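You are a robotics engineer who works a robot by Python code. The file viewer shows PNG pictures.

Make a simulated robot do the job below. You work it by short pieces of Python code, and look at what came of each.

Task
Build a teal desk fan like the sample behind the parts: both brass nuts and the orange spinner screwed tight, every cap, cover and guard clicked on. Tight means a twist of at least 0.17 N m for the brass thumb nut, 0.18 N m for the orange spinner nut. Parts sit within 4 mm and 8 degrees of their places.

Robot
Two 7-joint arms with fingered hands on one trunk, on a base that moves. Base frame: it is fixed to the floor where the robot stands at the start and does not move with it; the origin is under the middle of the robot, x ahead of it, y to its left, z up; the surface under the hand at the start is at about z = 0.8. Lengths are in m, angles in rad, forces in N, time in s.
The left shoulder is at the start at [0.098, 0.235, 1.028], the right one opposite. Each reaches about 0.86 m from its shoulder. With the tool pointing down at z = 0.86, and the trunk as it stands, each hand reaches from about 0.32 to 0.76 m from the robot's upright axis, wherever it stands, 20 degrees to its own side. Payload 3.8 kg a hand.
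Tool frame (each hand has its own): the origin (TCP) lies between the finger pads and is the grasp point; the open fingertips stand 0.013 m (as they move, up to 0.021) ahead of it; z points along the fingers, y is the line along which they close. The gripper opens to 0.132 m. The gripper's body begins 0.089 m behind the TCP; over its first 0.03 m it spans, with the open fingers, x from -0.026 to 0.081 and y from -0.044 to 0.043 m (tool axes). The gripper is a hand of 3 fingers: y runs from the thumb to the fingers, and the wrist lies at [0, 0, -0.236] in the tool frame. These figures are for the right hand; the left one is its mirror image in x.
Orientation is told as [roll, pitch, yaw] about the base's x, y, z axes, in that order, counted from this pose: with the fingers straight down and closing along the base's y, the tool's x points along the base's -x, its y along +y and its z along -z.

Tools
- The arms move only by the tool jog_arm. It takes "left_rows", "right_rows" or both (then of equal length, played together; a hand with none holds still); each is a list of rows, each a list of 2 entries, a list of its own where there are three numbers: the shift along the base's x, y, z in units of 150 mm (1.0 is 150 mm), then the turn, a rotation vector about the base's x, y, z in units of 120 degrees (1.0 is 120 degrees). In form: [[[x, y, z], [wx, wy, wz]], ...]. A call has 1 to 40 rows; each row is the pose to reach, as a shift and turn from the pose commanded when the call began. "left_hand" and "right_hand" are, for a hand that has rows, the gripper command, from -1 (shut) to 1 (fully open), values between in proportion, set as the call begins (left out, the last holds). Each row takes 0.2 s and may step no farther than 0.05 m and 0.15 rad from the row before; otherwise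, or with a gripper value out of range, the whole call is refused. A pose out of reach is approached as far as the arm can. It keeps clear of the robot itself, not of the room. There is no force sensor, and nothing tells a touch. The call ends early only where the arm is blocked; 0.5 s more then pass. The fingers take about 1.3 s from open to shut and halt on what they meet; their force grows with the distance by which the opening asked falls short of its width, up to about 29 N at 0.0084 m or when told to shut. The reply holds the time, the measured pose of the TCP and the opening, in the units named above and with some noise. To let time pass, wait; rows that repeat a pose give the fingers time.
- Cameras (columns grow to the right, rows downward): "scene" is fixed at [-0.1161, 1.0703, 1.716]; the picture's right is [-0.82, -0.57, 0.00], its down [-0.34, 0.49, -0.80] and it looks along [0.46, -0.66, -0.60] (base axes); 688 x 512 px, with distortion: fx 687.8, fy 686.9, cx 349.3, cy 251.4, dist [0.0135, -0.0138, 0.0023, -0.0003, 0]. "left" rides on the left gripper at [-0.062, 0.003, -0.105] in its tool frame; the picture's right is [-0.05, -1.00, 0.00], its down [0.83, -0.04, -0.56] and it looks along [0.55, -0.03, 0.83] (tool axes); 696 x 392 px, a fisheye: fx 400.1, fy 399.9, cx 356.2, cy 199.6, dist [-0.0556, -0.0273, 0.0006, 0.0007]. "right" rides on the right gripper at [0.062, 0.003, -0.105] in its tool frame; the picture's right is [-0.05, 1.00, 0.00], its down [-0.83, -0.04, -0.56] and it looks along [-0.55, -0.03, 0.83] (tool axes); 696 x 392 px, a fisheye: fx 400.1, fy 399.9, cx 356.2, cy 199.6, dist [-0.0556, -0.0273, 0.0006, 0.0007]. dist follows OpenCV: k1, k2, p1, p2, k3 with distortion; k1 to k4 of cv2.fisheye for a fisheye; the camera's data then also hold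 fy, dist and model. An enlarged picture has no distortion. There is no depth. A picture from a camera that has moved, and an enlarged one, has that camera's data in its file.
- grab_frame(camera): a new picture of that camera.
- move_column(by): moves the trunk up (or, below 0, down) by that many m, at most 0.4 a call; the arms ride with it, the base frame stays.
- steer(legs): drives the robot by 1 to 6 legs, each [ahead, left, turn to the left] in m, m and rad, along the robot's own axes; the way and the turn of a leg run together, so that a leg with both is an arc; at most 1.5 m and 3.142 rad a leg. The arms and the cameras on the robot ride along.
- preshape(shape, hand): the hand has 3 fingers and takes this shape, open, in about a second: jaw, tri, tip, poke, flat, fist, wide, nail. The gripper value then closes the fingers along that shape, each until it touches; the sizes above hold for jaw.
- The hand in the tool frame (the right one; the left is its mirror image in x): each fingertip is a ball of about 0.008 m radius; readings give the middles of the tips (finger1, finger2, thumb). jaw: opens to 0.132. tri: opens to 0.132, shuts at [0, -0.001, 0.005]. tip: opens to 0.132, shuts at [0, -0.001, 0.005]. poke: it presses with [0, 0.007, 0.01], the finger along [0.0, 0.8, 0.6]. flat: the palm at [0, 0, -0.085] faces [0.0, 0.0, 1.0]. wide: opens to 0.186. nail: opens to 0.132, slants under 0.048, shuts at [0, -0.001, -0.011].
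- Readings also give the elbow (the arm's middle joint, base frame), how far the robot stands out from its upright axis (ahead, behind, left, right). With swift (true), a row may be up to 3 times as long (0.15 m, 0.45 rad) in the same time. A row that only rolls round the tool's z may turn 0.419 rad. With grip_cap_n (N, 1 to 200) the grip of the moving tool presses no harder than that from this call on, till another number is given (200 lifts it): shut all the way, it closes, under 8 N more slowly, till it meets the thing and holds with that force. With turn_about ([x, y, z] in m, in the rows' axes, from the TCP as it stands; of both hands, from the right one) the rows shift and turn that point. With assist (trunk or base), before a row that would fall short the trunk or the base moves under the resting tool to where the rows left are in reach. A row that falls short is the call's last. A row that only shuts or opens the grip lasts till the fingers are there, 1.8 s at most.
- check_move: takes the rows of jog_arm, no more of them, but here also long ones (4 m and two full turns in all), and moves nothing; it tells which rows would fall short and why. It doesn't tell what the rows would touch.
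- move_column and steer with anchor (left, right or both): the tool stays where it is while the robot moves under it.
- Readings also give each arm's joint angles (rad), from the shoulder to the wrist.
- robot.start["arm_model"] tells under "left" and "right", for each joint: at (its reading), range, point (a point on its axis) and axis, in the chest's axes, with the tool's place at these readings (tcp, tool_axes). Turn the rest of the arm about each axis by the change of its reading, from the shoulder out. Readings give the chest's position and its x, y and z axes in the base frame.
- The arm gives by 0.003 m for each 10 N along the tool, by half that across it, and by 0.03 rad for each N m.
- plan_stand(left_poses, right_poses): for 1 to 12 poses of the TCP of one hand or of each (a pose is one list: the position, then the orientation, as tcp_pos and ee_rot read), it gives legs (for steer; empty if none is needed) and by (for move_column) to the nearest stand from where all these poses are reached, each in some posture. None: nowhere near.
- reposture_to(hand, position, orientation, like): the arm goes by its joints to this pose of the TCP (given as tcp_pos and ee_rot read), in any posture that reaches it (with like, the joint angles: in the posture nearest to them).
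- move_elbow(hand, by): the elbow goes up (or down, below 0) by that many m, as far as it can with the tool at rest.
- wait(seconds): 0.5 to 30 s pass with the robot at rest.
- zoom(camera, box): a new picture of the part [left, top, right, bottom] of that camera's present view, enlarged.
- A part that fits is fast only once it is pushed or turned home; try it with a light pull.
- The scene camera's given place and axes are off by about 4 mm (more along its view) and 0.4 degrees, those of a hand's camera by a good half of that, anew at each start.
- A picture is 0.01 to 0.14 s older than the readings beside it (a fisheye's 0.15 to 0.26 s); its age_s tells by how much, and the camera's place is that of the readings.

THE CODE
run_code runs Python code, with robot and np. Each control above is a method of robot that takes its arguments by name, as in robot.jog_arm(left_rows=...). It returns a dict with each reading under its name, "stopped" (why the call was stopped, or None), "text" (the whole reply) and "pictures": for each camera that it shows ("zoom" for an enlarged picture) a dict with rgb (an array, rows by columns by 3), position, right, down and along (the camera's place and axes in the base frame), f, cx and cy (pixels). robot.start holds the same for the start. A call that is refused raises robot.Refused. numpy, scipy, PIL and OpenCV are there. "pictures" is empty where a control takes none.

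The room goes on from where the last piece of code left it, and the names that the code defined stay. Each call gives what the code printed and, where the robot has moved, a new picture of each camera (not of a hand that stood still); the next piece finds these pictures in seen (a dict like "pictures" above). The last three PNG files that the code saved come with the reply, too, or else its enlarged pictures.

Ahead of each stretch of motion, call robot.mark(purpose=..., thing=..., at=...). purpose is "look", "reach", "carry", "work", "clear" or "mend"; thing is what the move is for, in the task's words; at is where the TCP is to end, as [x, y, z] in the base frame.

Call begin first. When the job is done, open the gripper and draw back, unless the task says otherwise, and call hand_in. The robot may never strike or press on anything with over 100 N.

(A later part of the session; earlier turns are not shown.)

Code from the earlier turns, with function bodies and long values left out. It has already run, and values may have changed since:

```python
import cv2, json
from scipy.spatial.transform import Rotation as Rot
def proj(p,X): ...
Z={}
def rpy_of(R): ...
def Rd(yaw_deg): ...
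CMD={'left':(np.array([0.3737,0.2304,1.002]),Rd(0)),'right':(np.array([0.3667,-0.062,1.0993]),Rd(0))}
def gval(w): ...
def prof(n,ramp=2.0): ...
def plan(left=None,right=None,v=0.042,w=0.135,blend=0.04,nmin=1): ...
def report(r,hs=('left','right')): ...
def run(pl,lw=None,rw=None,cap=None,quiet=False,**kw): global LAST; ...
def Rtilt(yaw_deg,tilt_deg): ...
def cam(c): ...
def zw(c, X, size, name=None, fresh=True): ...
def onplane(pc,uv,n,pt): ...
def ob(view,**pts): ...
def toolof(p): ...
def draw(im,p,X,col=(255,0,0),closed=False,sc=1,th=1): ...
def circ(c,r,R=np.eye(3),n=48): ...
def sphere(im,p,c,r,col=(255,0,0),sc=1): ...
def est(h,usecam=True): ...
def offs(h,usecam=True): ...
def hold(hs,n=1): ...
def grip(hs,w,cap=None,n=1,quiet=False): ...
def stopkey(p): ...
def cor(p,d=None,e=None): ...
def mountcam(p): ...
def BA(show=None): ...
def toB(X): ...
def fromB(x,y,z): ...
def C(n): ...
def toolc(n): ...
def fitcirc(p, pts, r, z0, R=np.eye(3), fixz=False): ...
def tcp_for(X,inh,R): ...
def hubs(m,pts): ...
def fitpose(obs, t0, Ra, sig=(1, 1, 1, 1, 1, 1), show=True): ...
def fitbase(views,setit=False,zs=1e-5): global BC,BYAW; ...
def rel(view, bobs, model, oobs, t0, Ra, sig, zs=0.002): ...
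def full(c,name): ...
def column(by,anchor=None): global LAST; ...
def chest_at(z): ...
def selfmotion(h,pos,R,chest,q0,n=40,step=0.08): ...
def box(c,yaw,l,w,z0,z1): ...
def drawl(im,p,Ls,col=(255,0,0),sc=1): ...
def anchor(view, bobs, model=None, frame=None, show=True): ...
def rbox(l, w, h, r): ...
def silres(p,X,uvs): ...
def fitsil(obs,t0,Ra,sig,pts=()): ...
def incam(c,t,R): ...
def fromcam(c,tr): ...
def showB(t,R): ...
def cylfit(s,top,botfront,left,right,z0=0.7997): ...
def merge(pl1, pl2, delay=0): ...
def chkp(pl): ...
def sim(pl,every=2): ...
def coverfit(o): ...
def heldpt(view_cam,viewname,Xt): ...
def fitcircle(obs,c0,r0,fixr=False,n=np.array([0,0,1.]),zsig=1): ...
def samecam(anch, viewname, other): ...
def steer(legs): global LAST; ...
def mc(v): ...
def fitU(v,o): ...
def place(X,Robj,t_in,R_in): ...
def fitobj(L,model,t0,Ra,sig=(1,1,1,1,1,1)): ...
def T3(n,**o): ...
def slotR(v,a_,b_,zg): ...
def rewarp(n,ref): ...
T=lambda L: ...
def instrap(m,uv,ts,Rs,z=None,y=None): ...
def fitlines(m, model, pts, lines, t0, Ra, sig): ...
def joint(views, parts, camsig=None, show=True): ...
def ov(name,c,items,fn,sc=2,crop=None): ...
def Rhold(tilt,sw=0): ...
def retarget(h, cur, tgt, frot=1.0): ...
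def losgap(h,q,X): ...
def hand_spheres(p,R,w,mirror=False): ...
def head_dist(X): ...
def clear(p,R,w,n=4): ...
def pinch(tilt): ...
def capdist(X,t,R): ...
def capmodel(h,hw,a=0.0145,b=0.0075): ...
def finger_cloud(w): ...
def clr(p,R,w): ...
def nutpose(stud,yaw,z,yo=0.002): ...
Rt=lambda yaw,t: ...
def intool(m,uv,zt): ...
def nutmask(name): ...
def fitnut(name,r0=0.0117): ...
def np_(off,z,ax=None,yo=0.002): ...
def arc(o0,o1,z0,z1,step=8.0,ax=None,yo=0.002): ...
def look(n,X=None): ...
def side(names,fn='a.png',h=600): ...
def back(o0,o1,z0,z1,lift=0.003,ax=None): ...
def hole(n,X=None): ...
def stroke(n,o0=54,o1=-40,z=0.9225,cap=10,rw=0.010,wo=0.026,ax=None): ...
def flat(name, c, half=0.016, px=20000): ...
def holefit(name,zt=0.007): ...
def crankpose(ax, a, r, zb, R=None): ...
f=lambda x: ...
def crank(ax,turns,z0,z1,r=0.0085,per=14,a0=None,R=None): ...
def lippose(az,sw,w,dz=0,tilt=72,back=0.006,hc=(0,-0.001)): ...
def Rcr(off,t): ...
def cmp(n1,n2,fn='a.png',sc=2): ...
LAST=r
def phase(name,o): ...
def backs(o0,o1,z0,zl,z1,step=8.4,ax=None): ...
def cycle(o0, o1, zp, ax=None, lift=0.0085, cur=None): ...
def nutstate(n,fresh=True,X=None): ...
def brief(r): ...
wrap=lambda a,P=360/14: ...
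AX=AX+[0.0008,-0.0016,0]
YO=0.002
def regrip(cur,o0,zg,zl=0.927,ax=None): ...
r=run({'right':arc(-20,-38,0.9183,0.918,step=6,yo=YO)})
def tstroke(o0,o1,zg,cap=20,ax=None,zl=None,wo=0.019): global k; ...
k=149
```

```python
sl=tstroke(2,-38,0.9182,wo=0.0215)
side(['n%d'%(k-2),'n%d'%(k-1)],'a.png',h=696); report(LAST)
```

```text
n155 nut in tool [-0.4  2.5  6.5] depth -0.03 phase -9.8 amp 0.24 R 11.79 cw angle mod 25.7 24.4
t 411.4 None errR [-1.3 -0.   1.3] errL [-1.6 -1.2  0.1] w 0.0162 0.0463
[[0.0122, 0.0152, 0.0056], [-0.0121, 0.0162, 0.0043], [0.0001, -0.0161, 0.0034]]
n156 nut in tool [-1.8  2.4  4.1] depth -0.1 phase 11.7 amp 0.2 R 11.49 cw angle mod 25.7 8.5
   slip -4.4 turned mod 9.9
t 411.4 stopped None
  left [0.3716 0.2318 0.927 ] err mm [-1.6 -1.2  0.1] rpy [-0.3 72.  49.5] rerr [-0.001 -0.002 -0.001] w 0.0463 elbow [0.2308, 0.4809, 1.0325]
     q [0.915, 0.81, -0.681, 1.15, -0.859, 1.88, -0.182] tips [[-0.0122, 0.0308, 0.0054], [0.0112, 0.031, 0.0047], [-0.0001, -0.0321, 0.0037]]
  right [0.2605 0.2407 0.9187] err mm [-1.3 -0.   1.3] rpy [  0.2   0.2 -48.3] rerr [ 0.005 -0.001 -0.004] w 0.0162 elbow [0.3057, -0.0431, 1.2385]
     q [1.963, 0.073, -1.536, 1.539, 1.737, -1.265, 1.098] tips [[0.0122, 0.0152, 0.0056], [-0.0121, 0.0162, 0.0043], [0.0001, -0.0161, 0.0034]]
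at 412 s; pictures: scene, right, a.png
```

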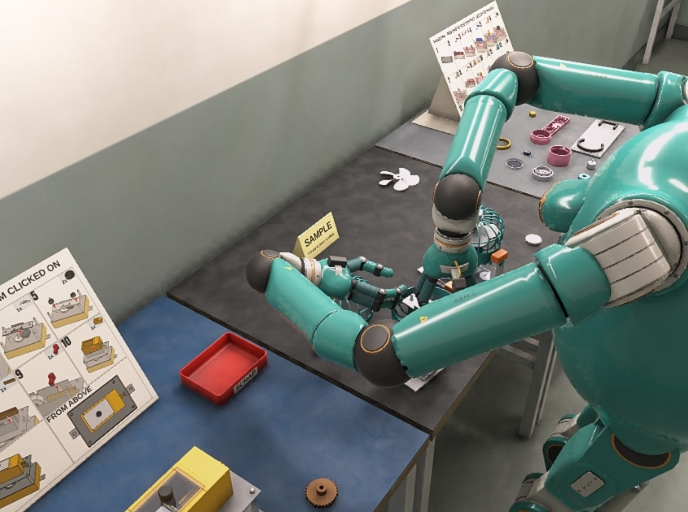

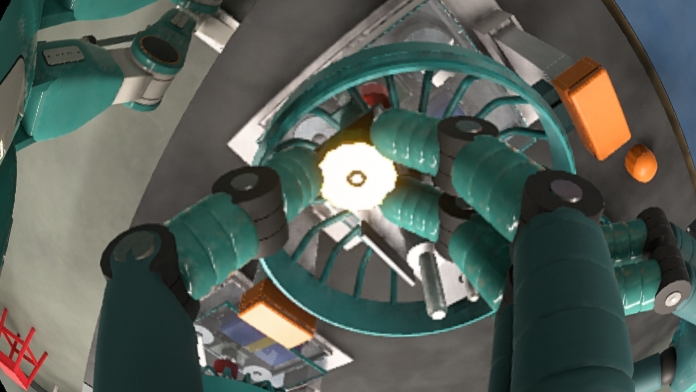

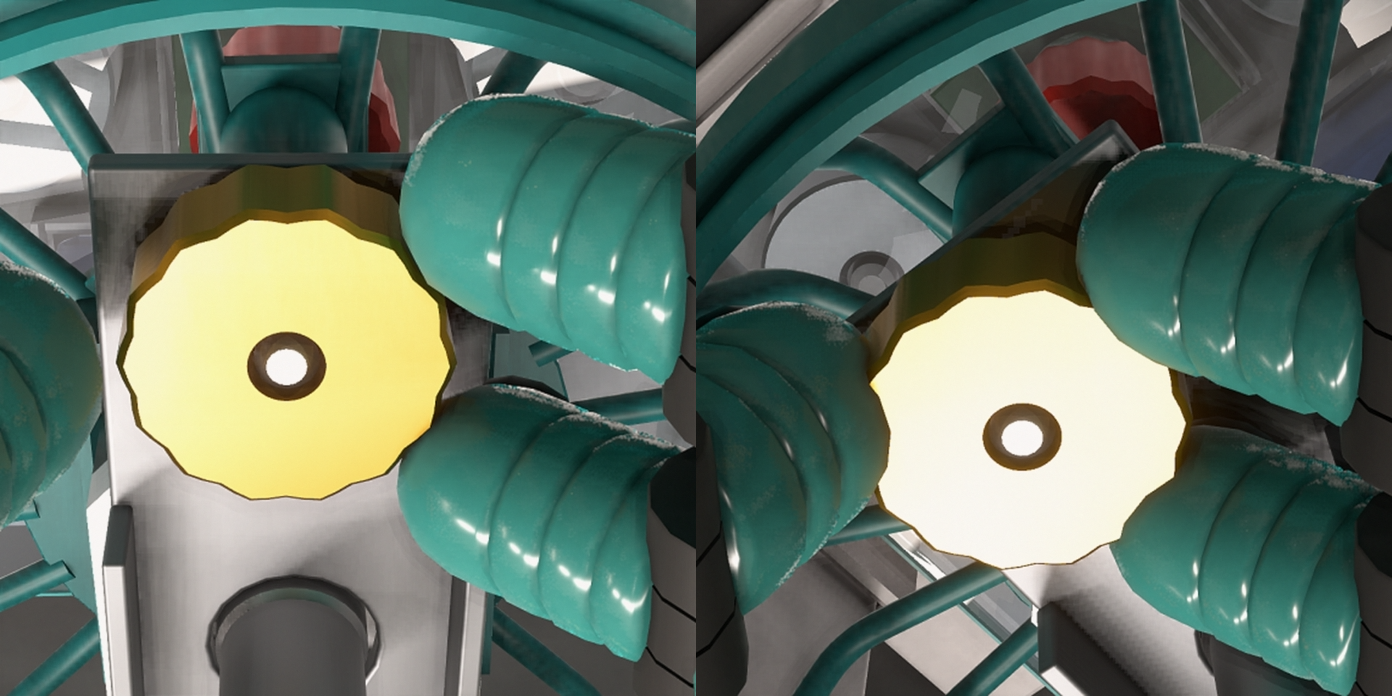

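```python
zw('scene',fromB(-0.04,0.07,0.80),0.14,'s157b')
r=run({'right':regrip(-38,2,0.9182,zl=0.925)},rw=0.0215,quiet=True); a=nutstate('n157'); full('right','f157')
r=run({'right':[np_(2,0.9182,yo=YO)]+arc(2,-10,0.9182,0.9178,step=6,yo=YO)},rw=0.0,cap=20,quiet=True); brief(r); print(r['right_fingertips']); b=nutstate('n158'); full('right','f158')
r=run({'right':arc(-10,-22,0.9178,0.9175,step=6,yo=YO)},quiet=True); brief(r); print(r['right_fingertips']); c=nutstate('n159'); full('right','f159')
zw('scene',fromB(-0.04,0.07,0.80),0.14,'s159b'); cmp('s157b','s159b','b.png',1)
side(['n157','n158','n159'],'a.png',h=600)
```

```text
n157 nut in tool [-0.5  2.5  6.1] depth -0.11 phase -2.2 amp 0.24 R 11.83 cw angle mod 25.7 6.3
t 415.2 None errR [-1.9  0.1 -0.9] errL [-1.7 -1.3  0.1] w 0.0174 0.0463
[[0.0124, 0.0161, 0.0035], [-0.0122, 0.0159, 0.004], [0.0005, -0.0166, 0.0034]]
n158 nut in tool [-0.6  2.5  3.9] depth -0.12 phase -4.0 amp 0.25 R 11.78 cw angle mod 25.7 16.0
t 416.2 None errR [-2.5  0.7  1.3] errL [-1.7 -1.2 -0.1] w 0.0173 0.0463
[[0.013, 0.0147, 0.0045], [-0.0122, 0.0159, 0.004], [0.0005, -0.0166, 0.0034]]
n159 nut in tool [-1.6  2.5  4.9] depth -0.15 phase -5.3 amp 0.27 R 11.78 cw angle mod 25.7 0.5
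at 416 s; pictures: scene, right, b.png, a.png
```

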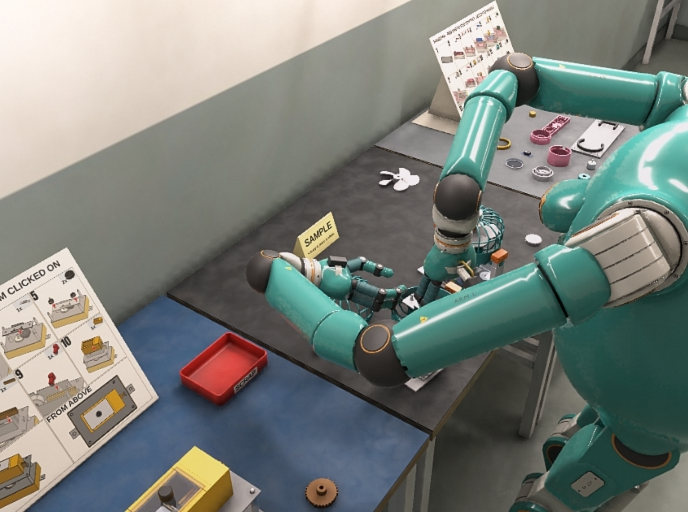

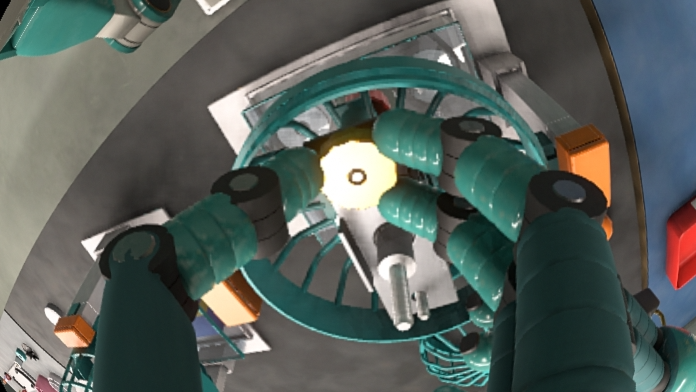

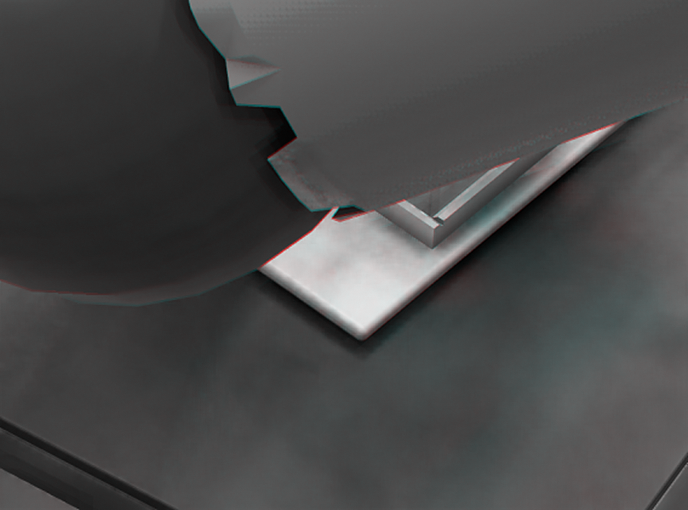

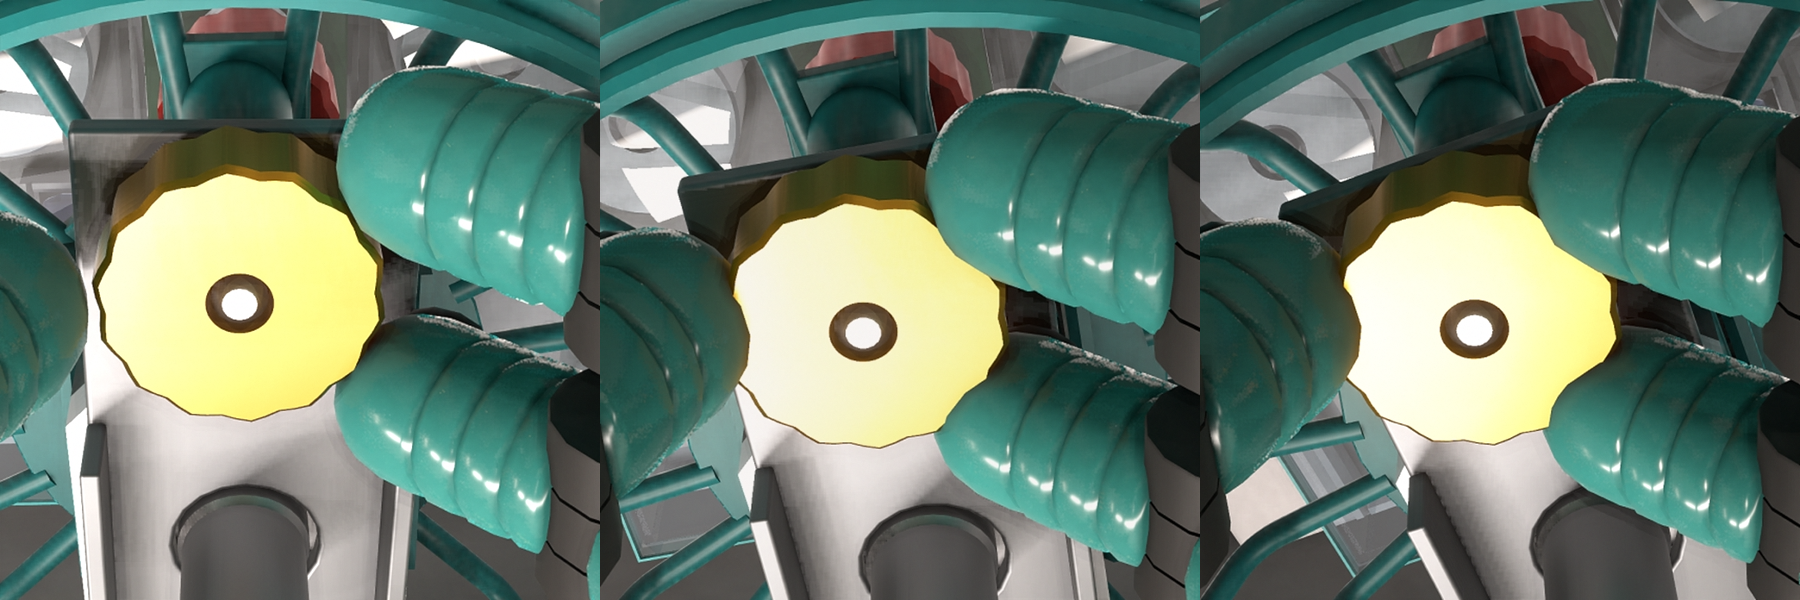

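```python
r=run({'right':arc(-22,-40,0.9175,0.917,step=6,yo=YO)},quiet=True); brief(r); print(r['right_fingertips']); c=nutstate('n160'); full('right','f160'); report(r,['right'])
zw('scene',fromB(-0.04,0.07,0.80),0.14,'s160b'); cmp('s157b','s160b','b.png',1)
side(['n159','n160'],'a.png',h=696)
```

```text
t 417.3 None errR [-1.4  0.1  0.1] errL [-1.6 -1.3  0.3] w 0.0173 0.0464
[[0.013, 0.0147, 0.0045], [-0.0122, 0.0159, 0.004], [0.0005, -0.0166, 0.0034]]
n160 nut in tool [-1.2  2.4  4.7] depth -0.18 phase -5.9 amp 0.23 R 11.4 cw angle mod 25.7 18.2
t 417.3 stopped None
  right [0.2604 0.2409 0.9171] err mm [-1.4  0.1  0.1] rpy [  0.    0.1 -49.9] rerr [0.001 0.001 0.003] w 0.0173 elbow [0.3016, -0.0436, 1.2366]
     q [1.962, 0.07, -1.534, 1.538, 1.731, -1.272, 1.131] tips [[0.013, 0.0147, 0.0045], [-0.0122, 0.0159, 0.004], [0.0005, -0.0166, 0.0034]]
at 417 s; pictures: scene, right, b.png, a.png
```

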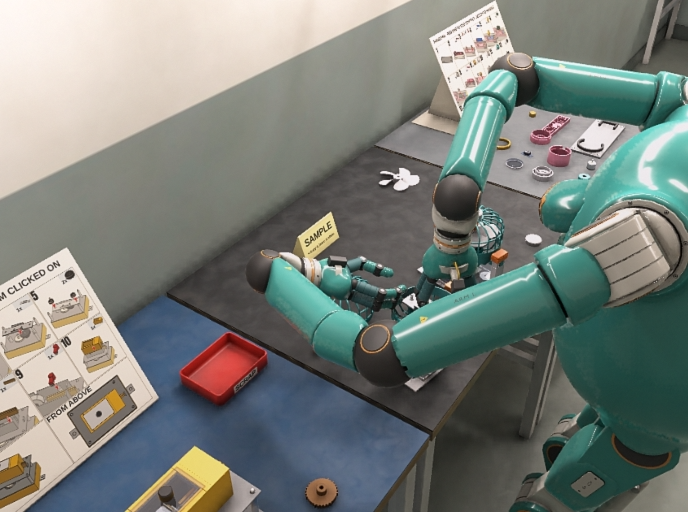

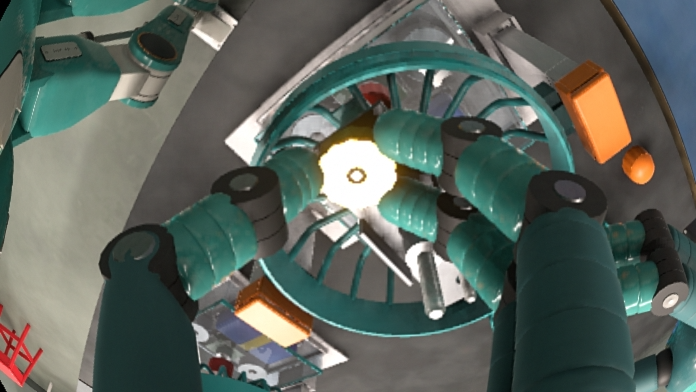

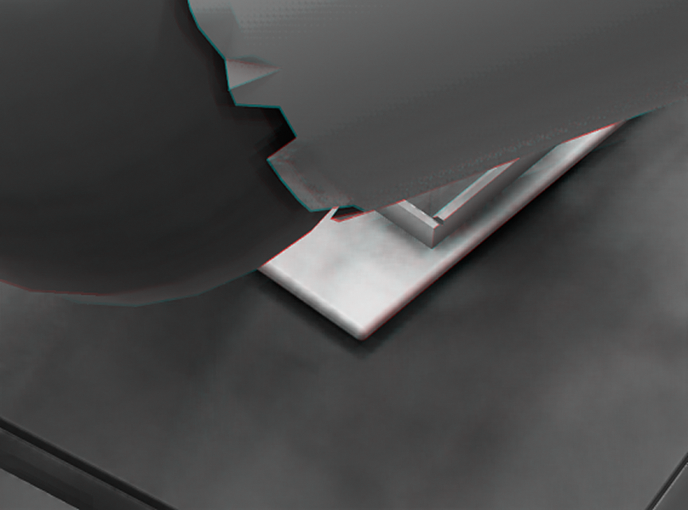

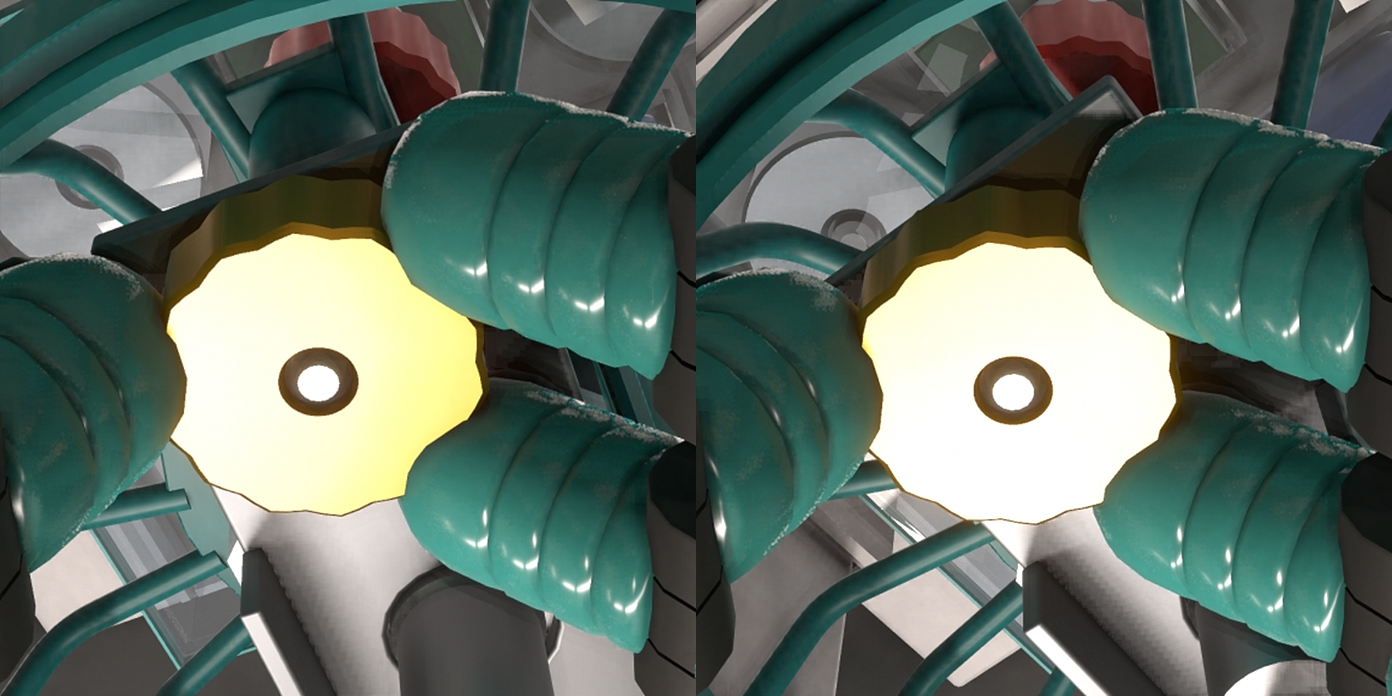

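```python
def basemoved(ref,n):
    zw('scene',fromB(-0.04,0.07,0.80),0.14,n)
    a=cv2.cvtColor(Z[ref]['rgb'],cv2.COLOR_RGB2GRAY)[275:350,310:420]; b=cv2.cvtColor(Z[n]['rgb'],cv2.COLOR_RGB2GRAY)[235:400,260:480]
    res=cv2.matchTemplate(b,a,cv2.TM_CCOEFF_NORMED); _,mv,_,loc=cv2.minMaxLoc(res); d=(np.array(loc)-[50,40])/4.9
    print('   base corner moved mm',np.round(d,1),round(mv,2)); return np.linalg.norm(d)
k=161
for i in range(3):
    sl=tstroke(3,-40,0.9178,wo=0.0215); bm=basemoved('s157b','sb%d'%k)
    if sl is None or abs(sl)>4.5 or bm>0.5 or LAST['stopped']: break
side(['n%d'%(k-2),'n%d'%(k-1)],'a.png',h=696)
```

```text
n161 nut in tool [0.4 1.8 4.8] depth -0.17 phase 9.9 amp 0.24 R 11.8 cw angle mod 25.7 16.9
t 421.8 None errR [-2.   1.3  1.6] errL [-2.  -1.3 -0.2] w 0.0168 0.0464
[[0.0122, 0.0117, 0.0039], [-0.0121, 0.0181, 0.0051], [-0.0003, -0.0149, 0.0032]]
n162 nut in tool [-4.9  2.9  5.1] depth -0.19 phase 1.7 amp 0.18 R 11.42 cw angle mod 25.7 25.6
   slip -8.6 turned mod 8.7
   base corner moved mm [-0.8 -0.4] 1.0
at 422 s; pictures: scene, a.png
```

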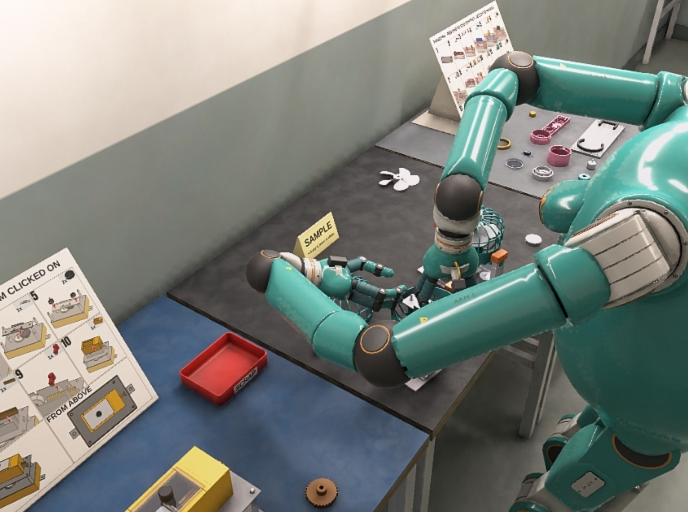

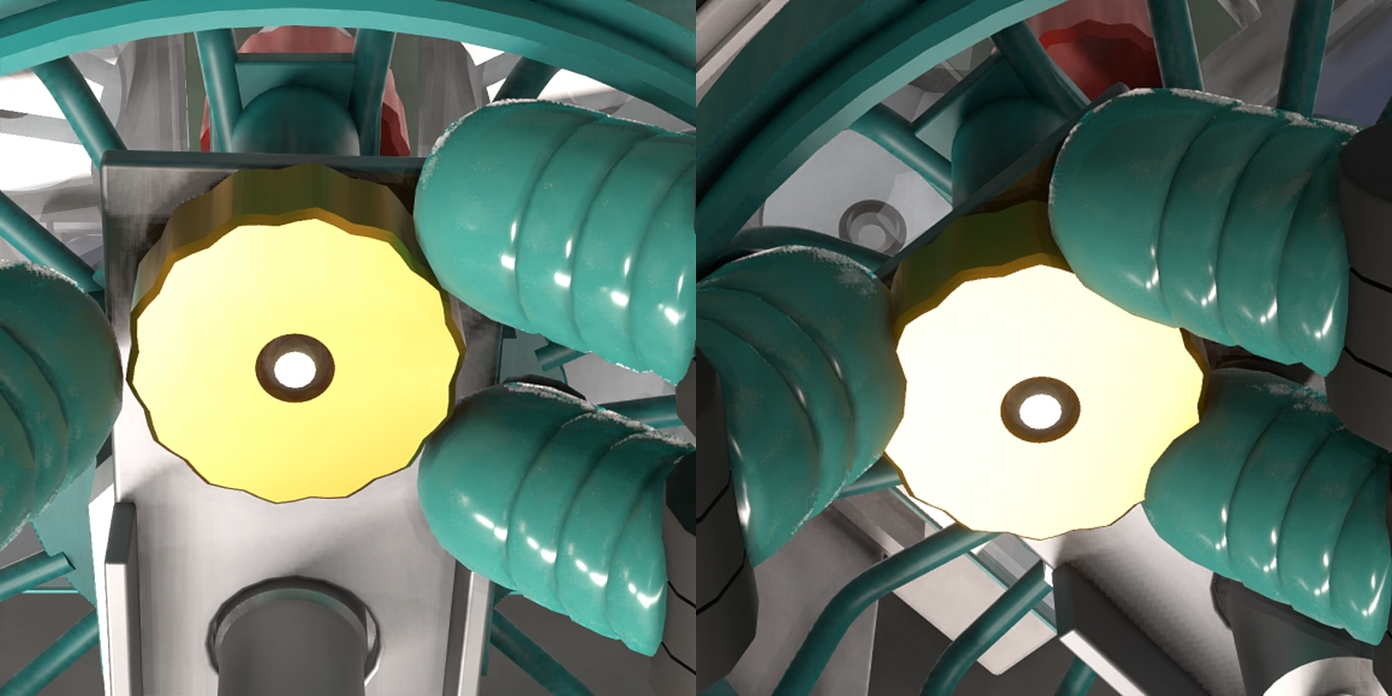

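```python
XO=0.001
def np_(off,z,ax=None,yo=0.002):
    R=Rd(-10.1+off); a=AX if ax is None else ax
    return np.r_[(a-R@[XO,yo,0])[:2],z],R
def tsteps(o0,zg,steps,cap=29,ax=None,wo=0.0215,dz=0.0005,ref='s157b'):
    global k
    cur=np.degrees(rpy_of(CMD['right'][1])[2])+10.1
    r=run({'right':regrip(cur,o0,zg,zl=zg+0.007,ax=ax)},rw=wo,quiet=True); a=nutstate('n%d'%k); k+=1; o=o0; z=zg; out=[]
    for i,s in enumerate(steps):
        r=run({'right':([np_(o0,zg,ax,YO)] if i==0 else [])+arc(o,o-s,z,z-dz,step=6,ax=ax,yo=YO)},rw=0.0,cap=cap,quiet=True); o-=s; z-=dz
        brief(r); print('  ',r['right_fingertips']); b=nutstate('n%d'%k); k+=1; bm=basemoved(ref,'sb%d'%k) if ref else 0
        if a is None or b is None or r['stopped']: break
        t=wrap(b[2]-a[2]-s/2)+s/2; print('   step',s,'nut turned',round(t,1)); out.append(t); a=b
        if t<0.4*s or bm>2.5: break
    return out
tsteps(3,0.918,[14,14,14])
side(['n%d'%(k-3),'n%d'%(k-2),'n%d'%(k-1)],'a.png',h=600)
```

```text
n163 nut in tool [0.4 1.6 4.4] depth -0.19 phase -8.4 amp 0.24 R 11.77 cw angle mod 25.7 24.5
t 426.0 None errR [-0.8 -1.4  0.5] errL [-1.6 -1.4  0. ] w 0.0184 0.0464
   [[0.0117, 0.0163, 0.0036], [-0.0116, 0.0131, 0.0044], [-0.0008, -0.0162, 0.0034]]
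n164 nut in tool [1.5 1.7 2.9] depth -0.19 phase 6.3 amp 0.25 R 11.74 cw angle mod 25.7 1.4
   base corner moved mm [-0.4 -0.4] 1.0
   step 14 nut turned 2.7
at 426 s; pictures: scene, right, a.png
```

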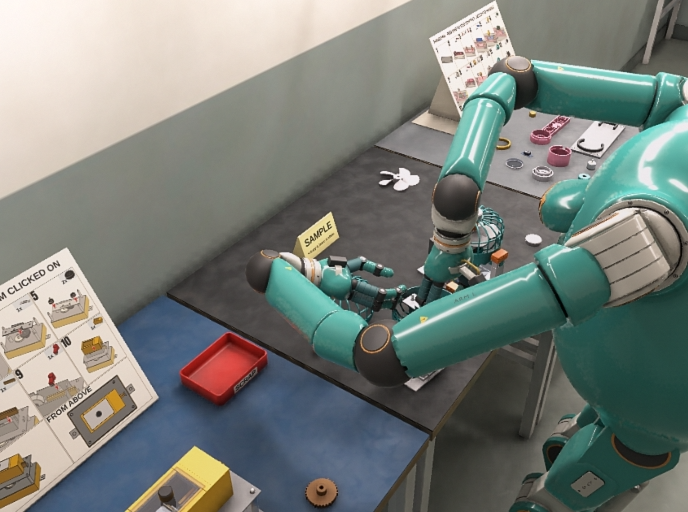

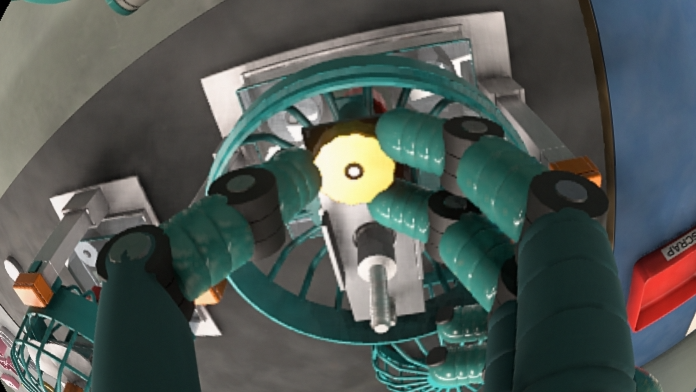

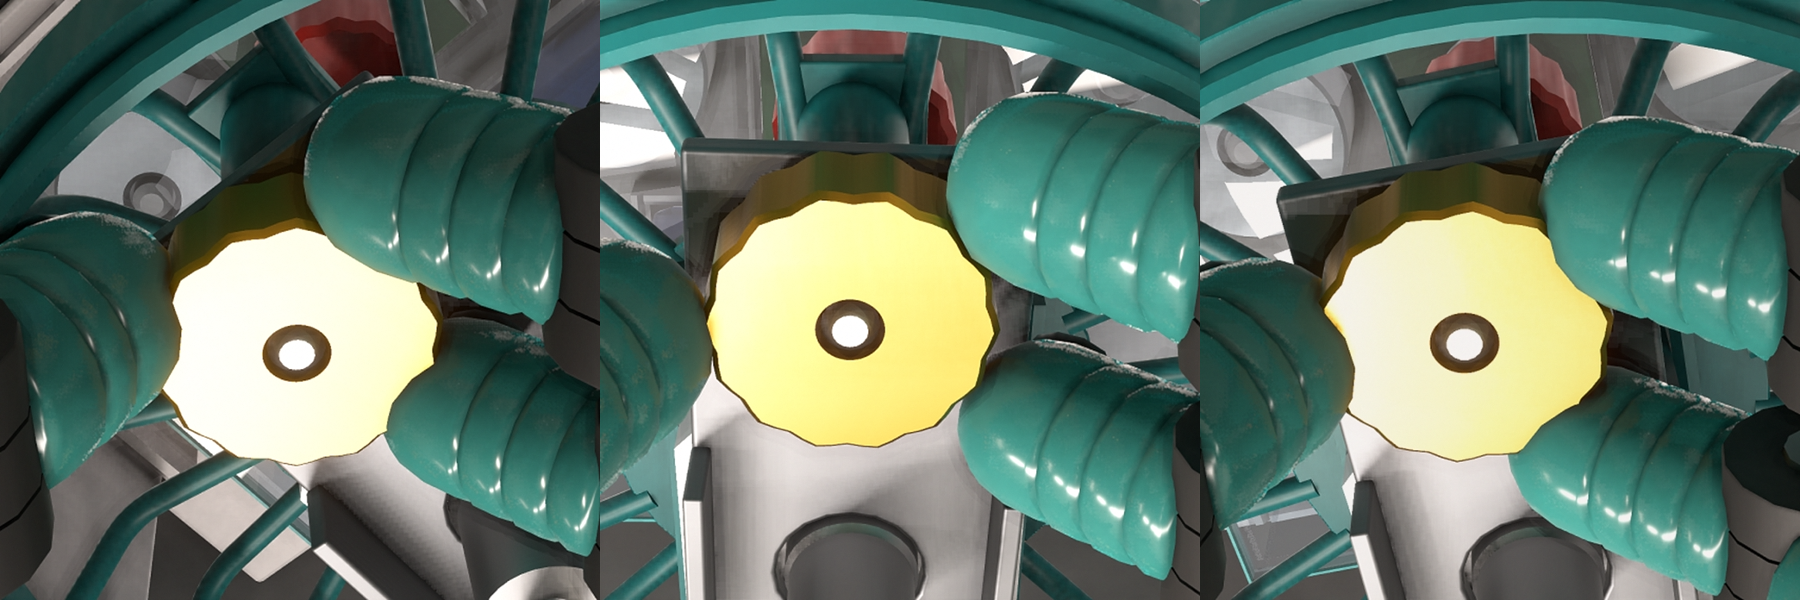

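```python
r=run({'right':arc(-11,-23,0.9175,0.9168,step=4,yo=YO)},quiet=True); brief(r); print(r['right_fingertips']); c=nutstate('n165'); basemoved('s157b','sb165'); report(r,['right'])
zw('right',fromB(-0.055,-0.086,0.804),0.10,'t165a'); zw('right',fromB(-0.055,0.086,0.804),0.10,'t165b')
side(['n164','n165'],'a.png',h=696)
```

```text
t 427.1 None errR [-0.9 -1.7  1.2] errL [-1.6 -1.4  0.1] w 0.0189 0.0463
[[0.0117, 0.0163, 0.0036], [-0.0125, 0.0125, 0.0041], [-0.0008, -0.0162, 0.0034]]
n165 nut in tool [1.6 1.9 3.2] depth -0.2 phase 4.4 amp 0.26 R 11.78 cw angle mod 25.7 11.5
   base corner moved mm [-0.6 -0.4] 1.0
t 427.1 stopped None
  right [0.2622 0.2381 0.918 ] err mm [-0.9 -1.7  1.2] rpy [  0.4  -0.1 -32.8] rerr [ 0.005 -0.005  0.006] w 0.0189 elbow [0.3064, -0.0474, 1.2372]
     q [1.951, 0.079, -1.527, 1.55, 1.712, -1.276, 0.838] tips [[0.0117, 0.0163, 0.0036], [-0.0125, 0.0125, 0.0041], [-0.0008, -0.0162, 0.0034]]
at 427 s; pictures: scene, right, a.png
```

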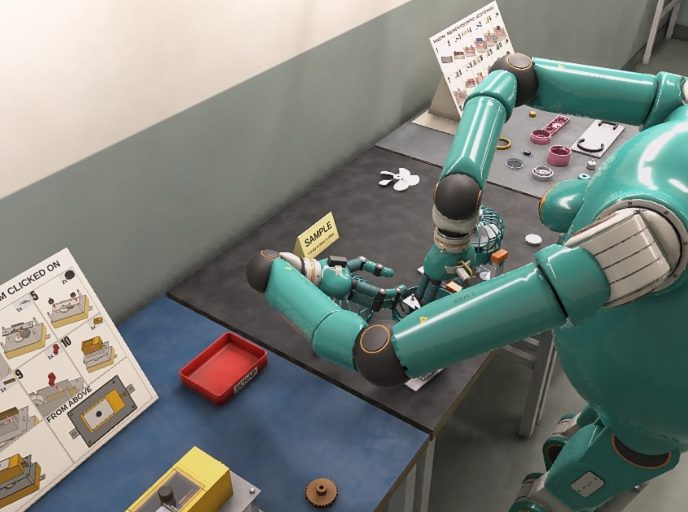

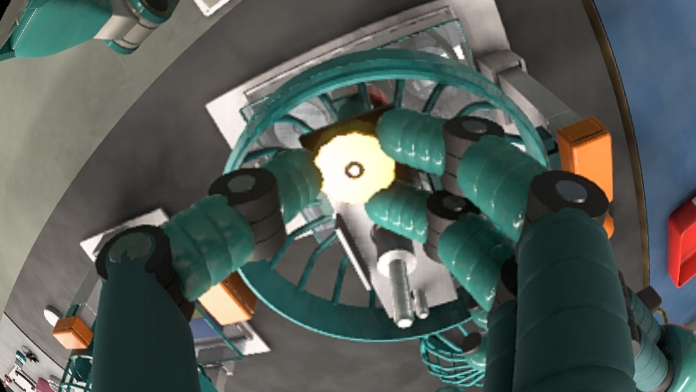

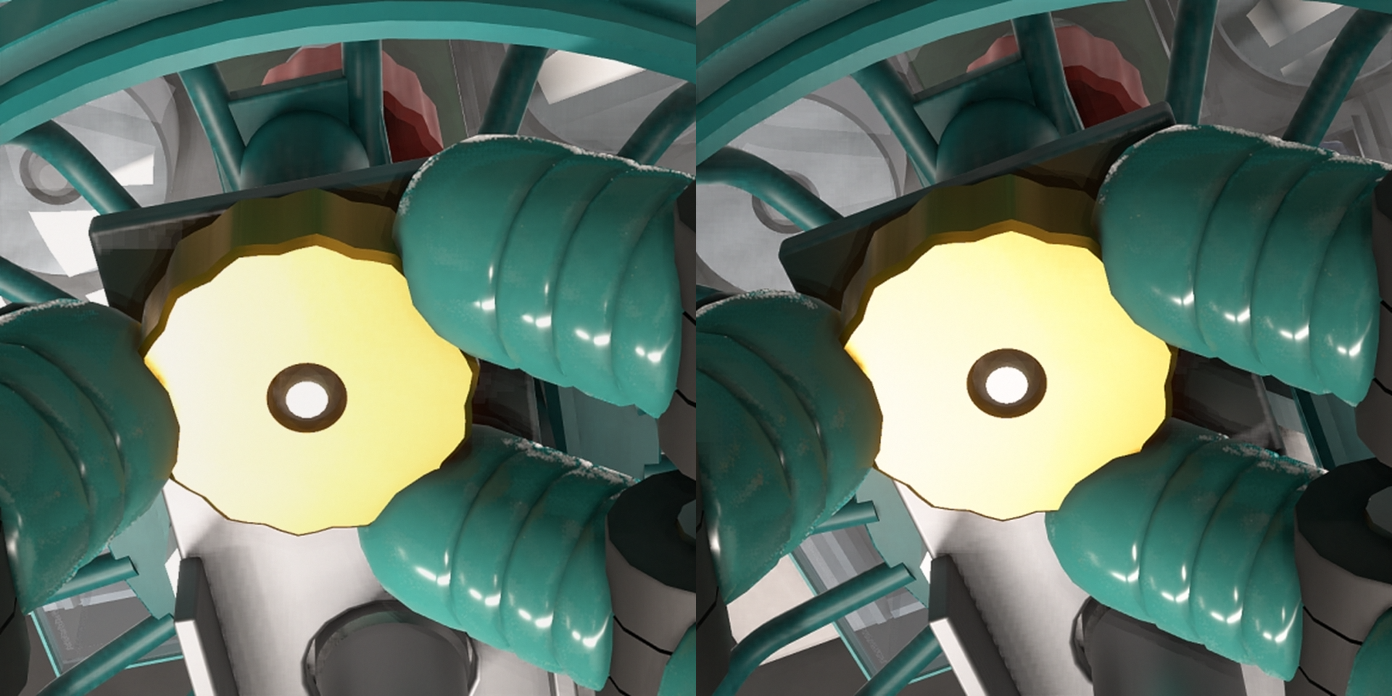

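```python
for o,nn in ((-23,'n166'),(-32,'n167')):
    r=run({'right':arc(o,o-9,0.9168,0.9166,step=4.5,yo=YO)},quiet=True); brief(r); print(r['right_fingertips']); c=nutstate(nn); basemoved('s157b','sb'+nn); report(r,['right'])
side(['n166','n167'],'a.png',h=696)
```

```text
t 427.9 None errR [-1.8 -1.1 -0.3] errL [-1.7 -1.4  0.2] w 0.0189 0.0462
[[0.0117, 0.0163, 0.0036], [-0.0125, 0.0125, 0.0041], [-0.0008, -0.0162, 0.0034]]
n166 nut in tool [1.8 1.8 2.8] depth -0.21 phase 2.0 amp 0.23 R 11.75 cw angle mod 25.7 17.8
   base corner moved mm [-0.6 -0.4] 1.0
t 427.9 stopped None
  right [0.2609 0.2388 0.9163] err mm [-1.8 -1.1 -0.3] rpy [  0.2  -0.2 -41.6] rerr [ 0.    -0.004  0.009] w 0.0189 elbow [0.305, -0.0443, 1.2355]
     q [1.955, 0.073, -1.529, 1.543, 1.719, -1.279, 0.988] tips [[0.0117, 0.0163, 0.0036], [-0.0125, 0.0125, 0.0041], [-0.0008, -0.0162, 0.0034]]
t 428.7 None errR [-2.6  0.3  1. ] errL [-1.7 -1.4  0.1] w 0.0191 0.0463
[[0.0123, 0.0158, 0.0036], [-0.0122, 0.0136, 0.0041], [-0.0008, -0.0162, 0.0034]]
n167 nut in tool [0.2 1.8 2.5] depth -0.21 phase -7.1 amp 0.25 R 11.23 cw angle mod 25.7 17.6
   base corner moved mm [-0.6 -0.4] 1.0
t 428.7 stopped None
  right [0.2598 0.2403 0.9176] err mm [-2.6  0.3  1. ] rpy [  0.3  -0.1 -50.4] rerr [ 0.002 -0.005  0.012] w 0.0191 elbow [0.305, -0.0443, 1.2355]
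     q [1.957, 0.075, -1.531, 1.546, 1.721, -1.272, 1.145] tips [[0.0123, 0.0158, 0.0036], [-0.0122, 0.0136, 0.0041], [-0.0008, -0.0162, 0.0034]]
at 429 s; pictures: scene, right, a.png
```

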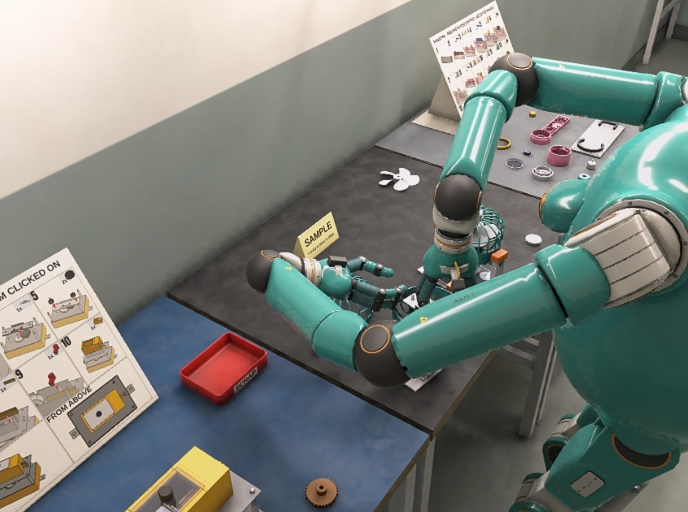

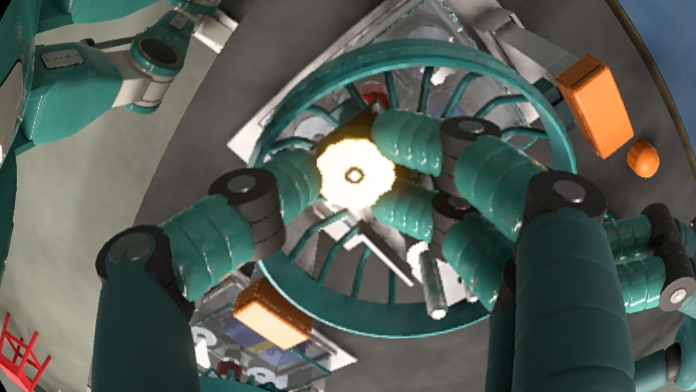

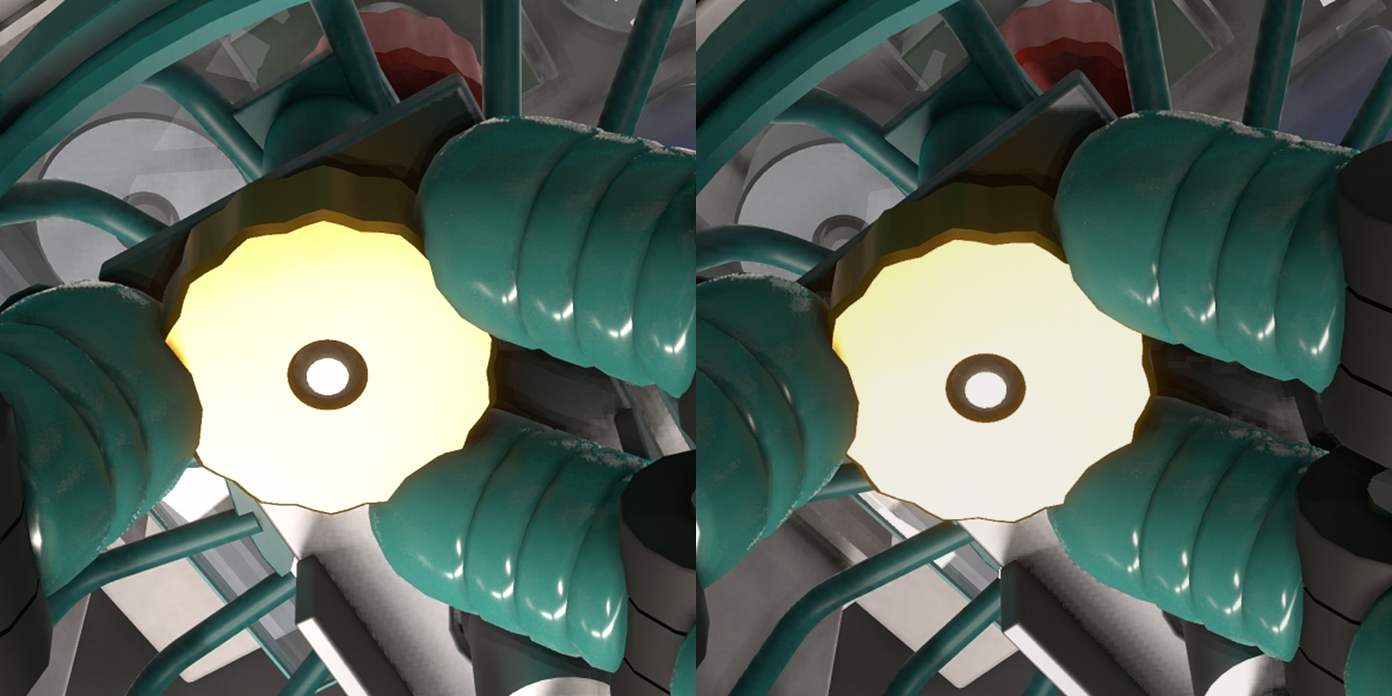

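```python
N2=np.array([0.543,-0.33,0])
LB=lippose(148,15,0.004); print(LB[0],toB(LB[0]),clr(*LB,0.004))
pR,RR=CMD['right']; pL,RL=CMD['left']
wR=[(pR+[0,0,0.06],Rd(-46)),(np.array([0.32,0.13,1.04]),Rd(-32)),(np.array([0.45,-0.12,1.04]),Rd(-10)),(np.r_[N2[:2],0.875],Rd(8))]
pr=plan(right=wR,v=0.04,blend=[0.03,0.08,0.08])
wL=[(pL+[0,0.002,0.03],RL),(fromB(0.02,0.055,0.965),Rhold(72,-8)),(LB[0]+[0,0,0.022],LB[1])]
pl_=plan(left=wL,v=0.012,blend=0.02,nmin=len(pr['right']))
pl={'left':pl_['left'],'right':pr['right']+[pr['right'][-1]]*(len(pl_['left'])-len(pr['right']))}
sim(pl,2); chkp(pl)
print([clr(p,R,0.004)[0].item() for p,R in pl['left']]); print([clr(p,R,0.028)[0].item() for p,R in pl['right'][:6]])
for n in('r39','r27_u2'): print(n,proj(Z[n],np.r_[N2[:2],0.8124]))
```

```text
[0.2652 0.2721 0.929 ] [-0.0359  0.0305  0.929 ] (np.float64(0.6), 'f-nail', 'lip')
0  l [0.373 0.233 0.929] el [0.23 0.48 1.03] e0 r [0.262 0.24  0.927] el [ 0.31 -0.05  1.24] e0 gap 0.11
2  l [0.373 0.234 0.943] el [0.23 0.49 1.04] e0 r [0.273 0.22  0.988] el [ 0.31 -0.07  1.27] e0 gap 0.11
4  l [0.367 0.241 0.956] el [0.22 0.5  1.04] e0 r [0.306 0.157 1.022] el [ 0.32 -0.14  1.29] e0 gap 0.12
6  l [0.356 0.253 0.96 ] el [0.19 0.53 1.04] e0 r [0.341 0.089 1.038] el [ 0.32 -0.21  1.29] e0 gap 0.18
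8  l [0.345 0.265 0.962] el [0.16 0.55 1.05] e0 r [0.378 0.019 1.04 ] el [ 0.31 -0.27  1.28] e0 gap 0.26
10  l [0.334 0.276 0.963] el [0.13 0.57 1.05] e0 r [ 0.414 -0.051  1.04 ] el [ 0.29 -0.32  1.28] e0 gap 0.35
12  l [0.319 0.283 0.963] el [0.1  0.59 1.06] e0 r [ 0.449 -0.12   1.027] el [ 0.27 -0.36  1.26] e0 gap 0.43
14  l [0.304 0.281 0.96 ] el [0.06 0.6  1.07] e0 r [ 0.478 -0.183  0.99 ] el [ 0.26 -0.38  1.24] e0 gap 0.48
16  l [0.288 0.278 0.956] el [0.03 0.61 1.08] e0 r [ 0.504 -0.242  0.944] el [ 0.25 -0.39  1.22] e0 gap 0.48
18  l [0.273 0.274 0.953] el [-0.    0.62  1.1 ] e0 r [ 0.53  -0.301  0.898] el [ 0.25 -0.39  1.19] e0 gap 0.48
20  l [0.265 0.272 0.951] el [-0.02  0.62  1.1 ] e0 r [ 0.543 -0.33   0.875] el [ 0.26 -0.39  1.18] e0 gap 0.48
{'left': [-0.12, 1.36, -0.12, 2.11, -0.61, 0.92, -0.05], 'right': [1.42, 1.09, -1.41, 1.11, 1.69, -1.33, -1.41]}
21 rows: every row is in reach
left fingertips at the last pose, as now bent (base frame): [[0.234, 0.268, 0.939], [0.234, 0.261, 0.961], [0.297, 0.271, 0.951]]
right fingertips at the last pose, as now bent (base frame): [[0.527, -0.318, 0.871], [0.551, -0.315, 0.871], [0.543, -0.347, 0.872]]
[1.6, 5.5, 13.2, 20.5, 25.9, 28.8, 29.9, 31.0, 31.9, 31.9, 32.1, 32.1, 31.6, 30.8, 30.5, 30.5, 27.7, 25.3, 24.2, 22.3, 21.7]
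[-1.6, 3.7, 28.9, 48.3, 77.1, 109.6]
r39 [[457.0271 307.6259]]
r27_u2 [[496.2774 390.4688]]
at 429 s; pictures: scene
```

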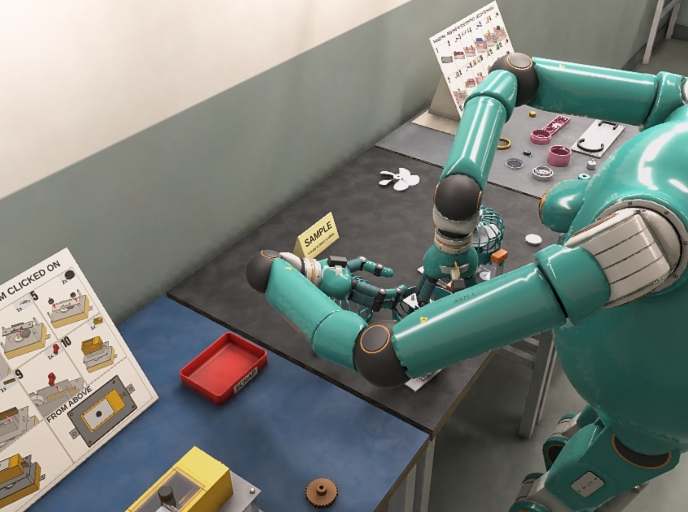

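```python
def yawerr(h):
    p,R=est(h); return Rot.from_matrix(R@CMD[h][1].T).as_rotvec()[2]
print('lag before',np.round([yawerr('right') for _ in range(3)],4),LAST['right_joint angles'])
robot.mark(purpose='clear',thing='brass thumb nut',at=(pR+[0,0,0.06]).tolist())
r=run({'right':[CMD['right']]*2,'left':[(pL+[0,0,0.003],RL),(pL+[0,0.0005,0.008],RL)]},rw=0.021,cap=40)
print('lag after',np.round([yawerr('right') for _ in range(3)],4)); nutstate('n168')
pr=plan(right=wR,v=0.04,blend=[0.025,0.08,0.08]); pl_=plan(left=wL,v=0.012,blend=0.02,nmin=len(pr['right']))
pl={'left':pl_['left'],'right':pr['right']+[pr['right'][-1]]*(len(pl_['left'])-len(pr['right']))}
robot.mark(purpose='reach',thing='brass thumb nut',at=[0.543,-0.33,0.814])
r=run(pl,lw=0.004)
zw('right',np.r_[N2[:2],0.81],0.07,'r169'); zw('scene',fromB(0,0,0.91),0.15,'s169'); side(['r169','s169'],'a.png',h=696)
```

```text
lag before [0.0115 0.0115 0.0115] [1.957, 0.075, -1.531, 1.546, 1.721, -1.272, 1.145]
t 429.5 stopped None
  right [0.2598 0.239  0.9158] err mm [-2.6 -1.  -0.8] rpy [  0.2  -0.1 -51.1] rerr [ 0.001 -0.004 -0.   ] w 0.0222 elbow [0.305, -0.0443, 1.2355]
     q [1.957, 0.073, -1.534, 1.546, 1.721, -1.274, 1.159] tips [[0.0125, 0.017, 0.0049], [-0.0128, 0.0159, 0.0042], [0.0001, -0.0186, 0.0024]]
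  left [0.3731 0.2337 0.9344] err mm [-0.1  0.2 -0.5] rpy [-0.4 71.8 49.6] rerr [ 0.001 -0.003  0.001] w 0.0467 elbow [0.2291, 0.4856, 1.034]
     q [0.92, 0.824, -0.674, 1.171, -0.846, 1.88, -0.162] tips [[-0.0122, 0.0308, 0.0054], [0.0112, 0.031, 0.0047], [-0.0001, -0.0321, 0.0037]]
lag after [-0.0013 -0.0013 -0.0013]
n168 nut in tool [1.3 1.2 2.8] depth -0.19 phase -10.7 amp 0.24 R 11.75 cw angle mod 25.7 14.7
t 434.0 stopped None
  left [0.2646 0.273  0.9523] err mm [-0.6  0.9  1.3] rpy [-0.5 71.8 94. ] rerr [ 0.003 -0.003 -0.007] w 0.0043 elbow [-0.011, 0.621, 1.1197]
     q [-0.12, 1.424, -0.148, 2.112, -0.529, 0.897, -0.12] tips [[-0.012, 0.0101, 0.005], [0.0122, 0.01, 0.0045], [-0.0006, -0.0112, 0.0046]]
  right [ 0.5403 -0.33    0.8757] err mm [-2.7  0.   0.7] rpy [0.  0.1 7.5] rerr [-0.     0.001 -0.009] w 0.0213 elbow [0.257, -0.3896, 1.1817]
     q [1.426, 1.105, -1.424, 1.124, 1.703, -1.323, -1.396] tips [[0.0118, 0.0183, 0.0053], [-0.0125, 0.0183, 0.0049], [0.0006, -0.0194, 0.0043]]
at 434 s; pictures: scene, right, left, a.png
```

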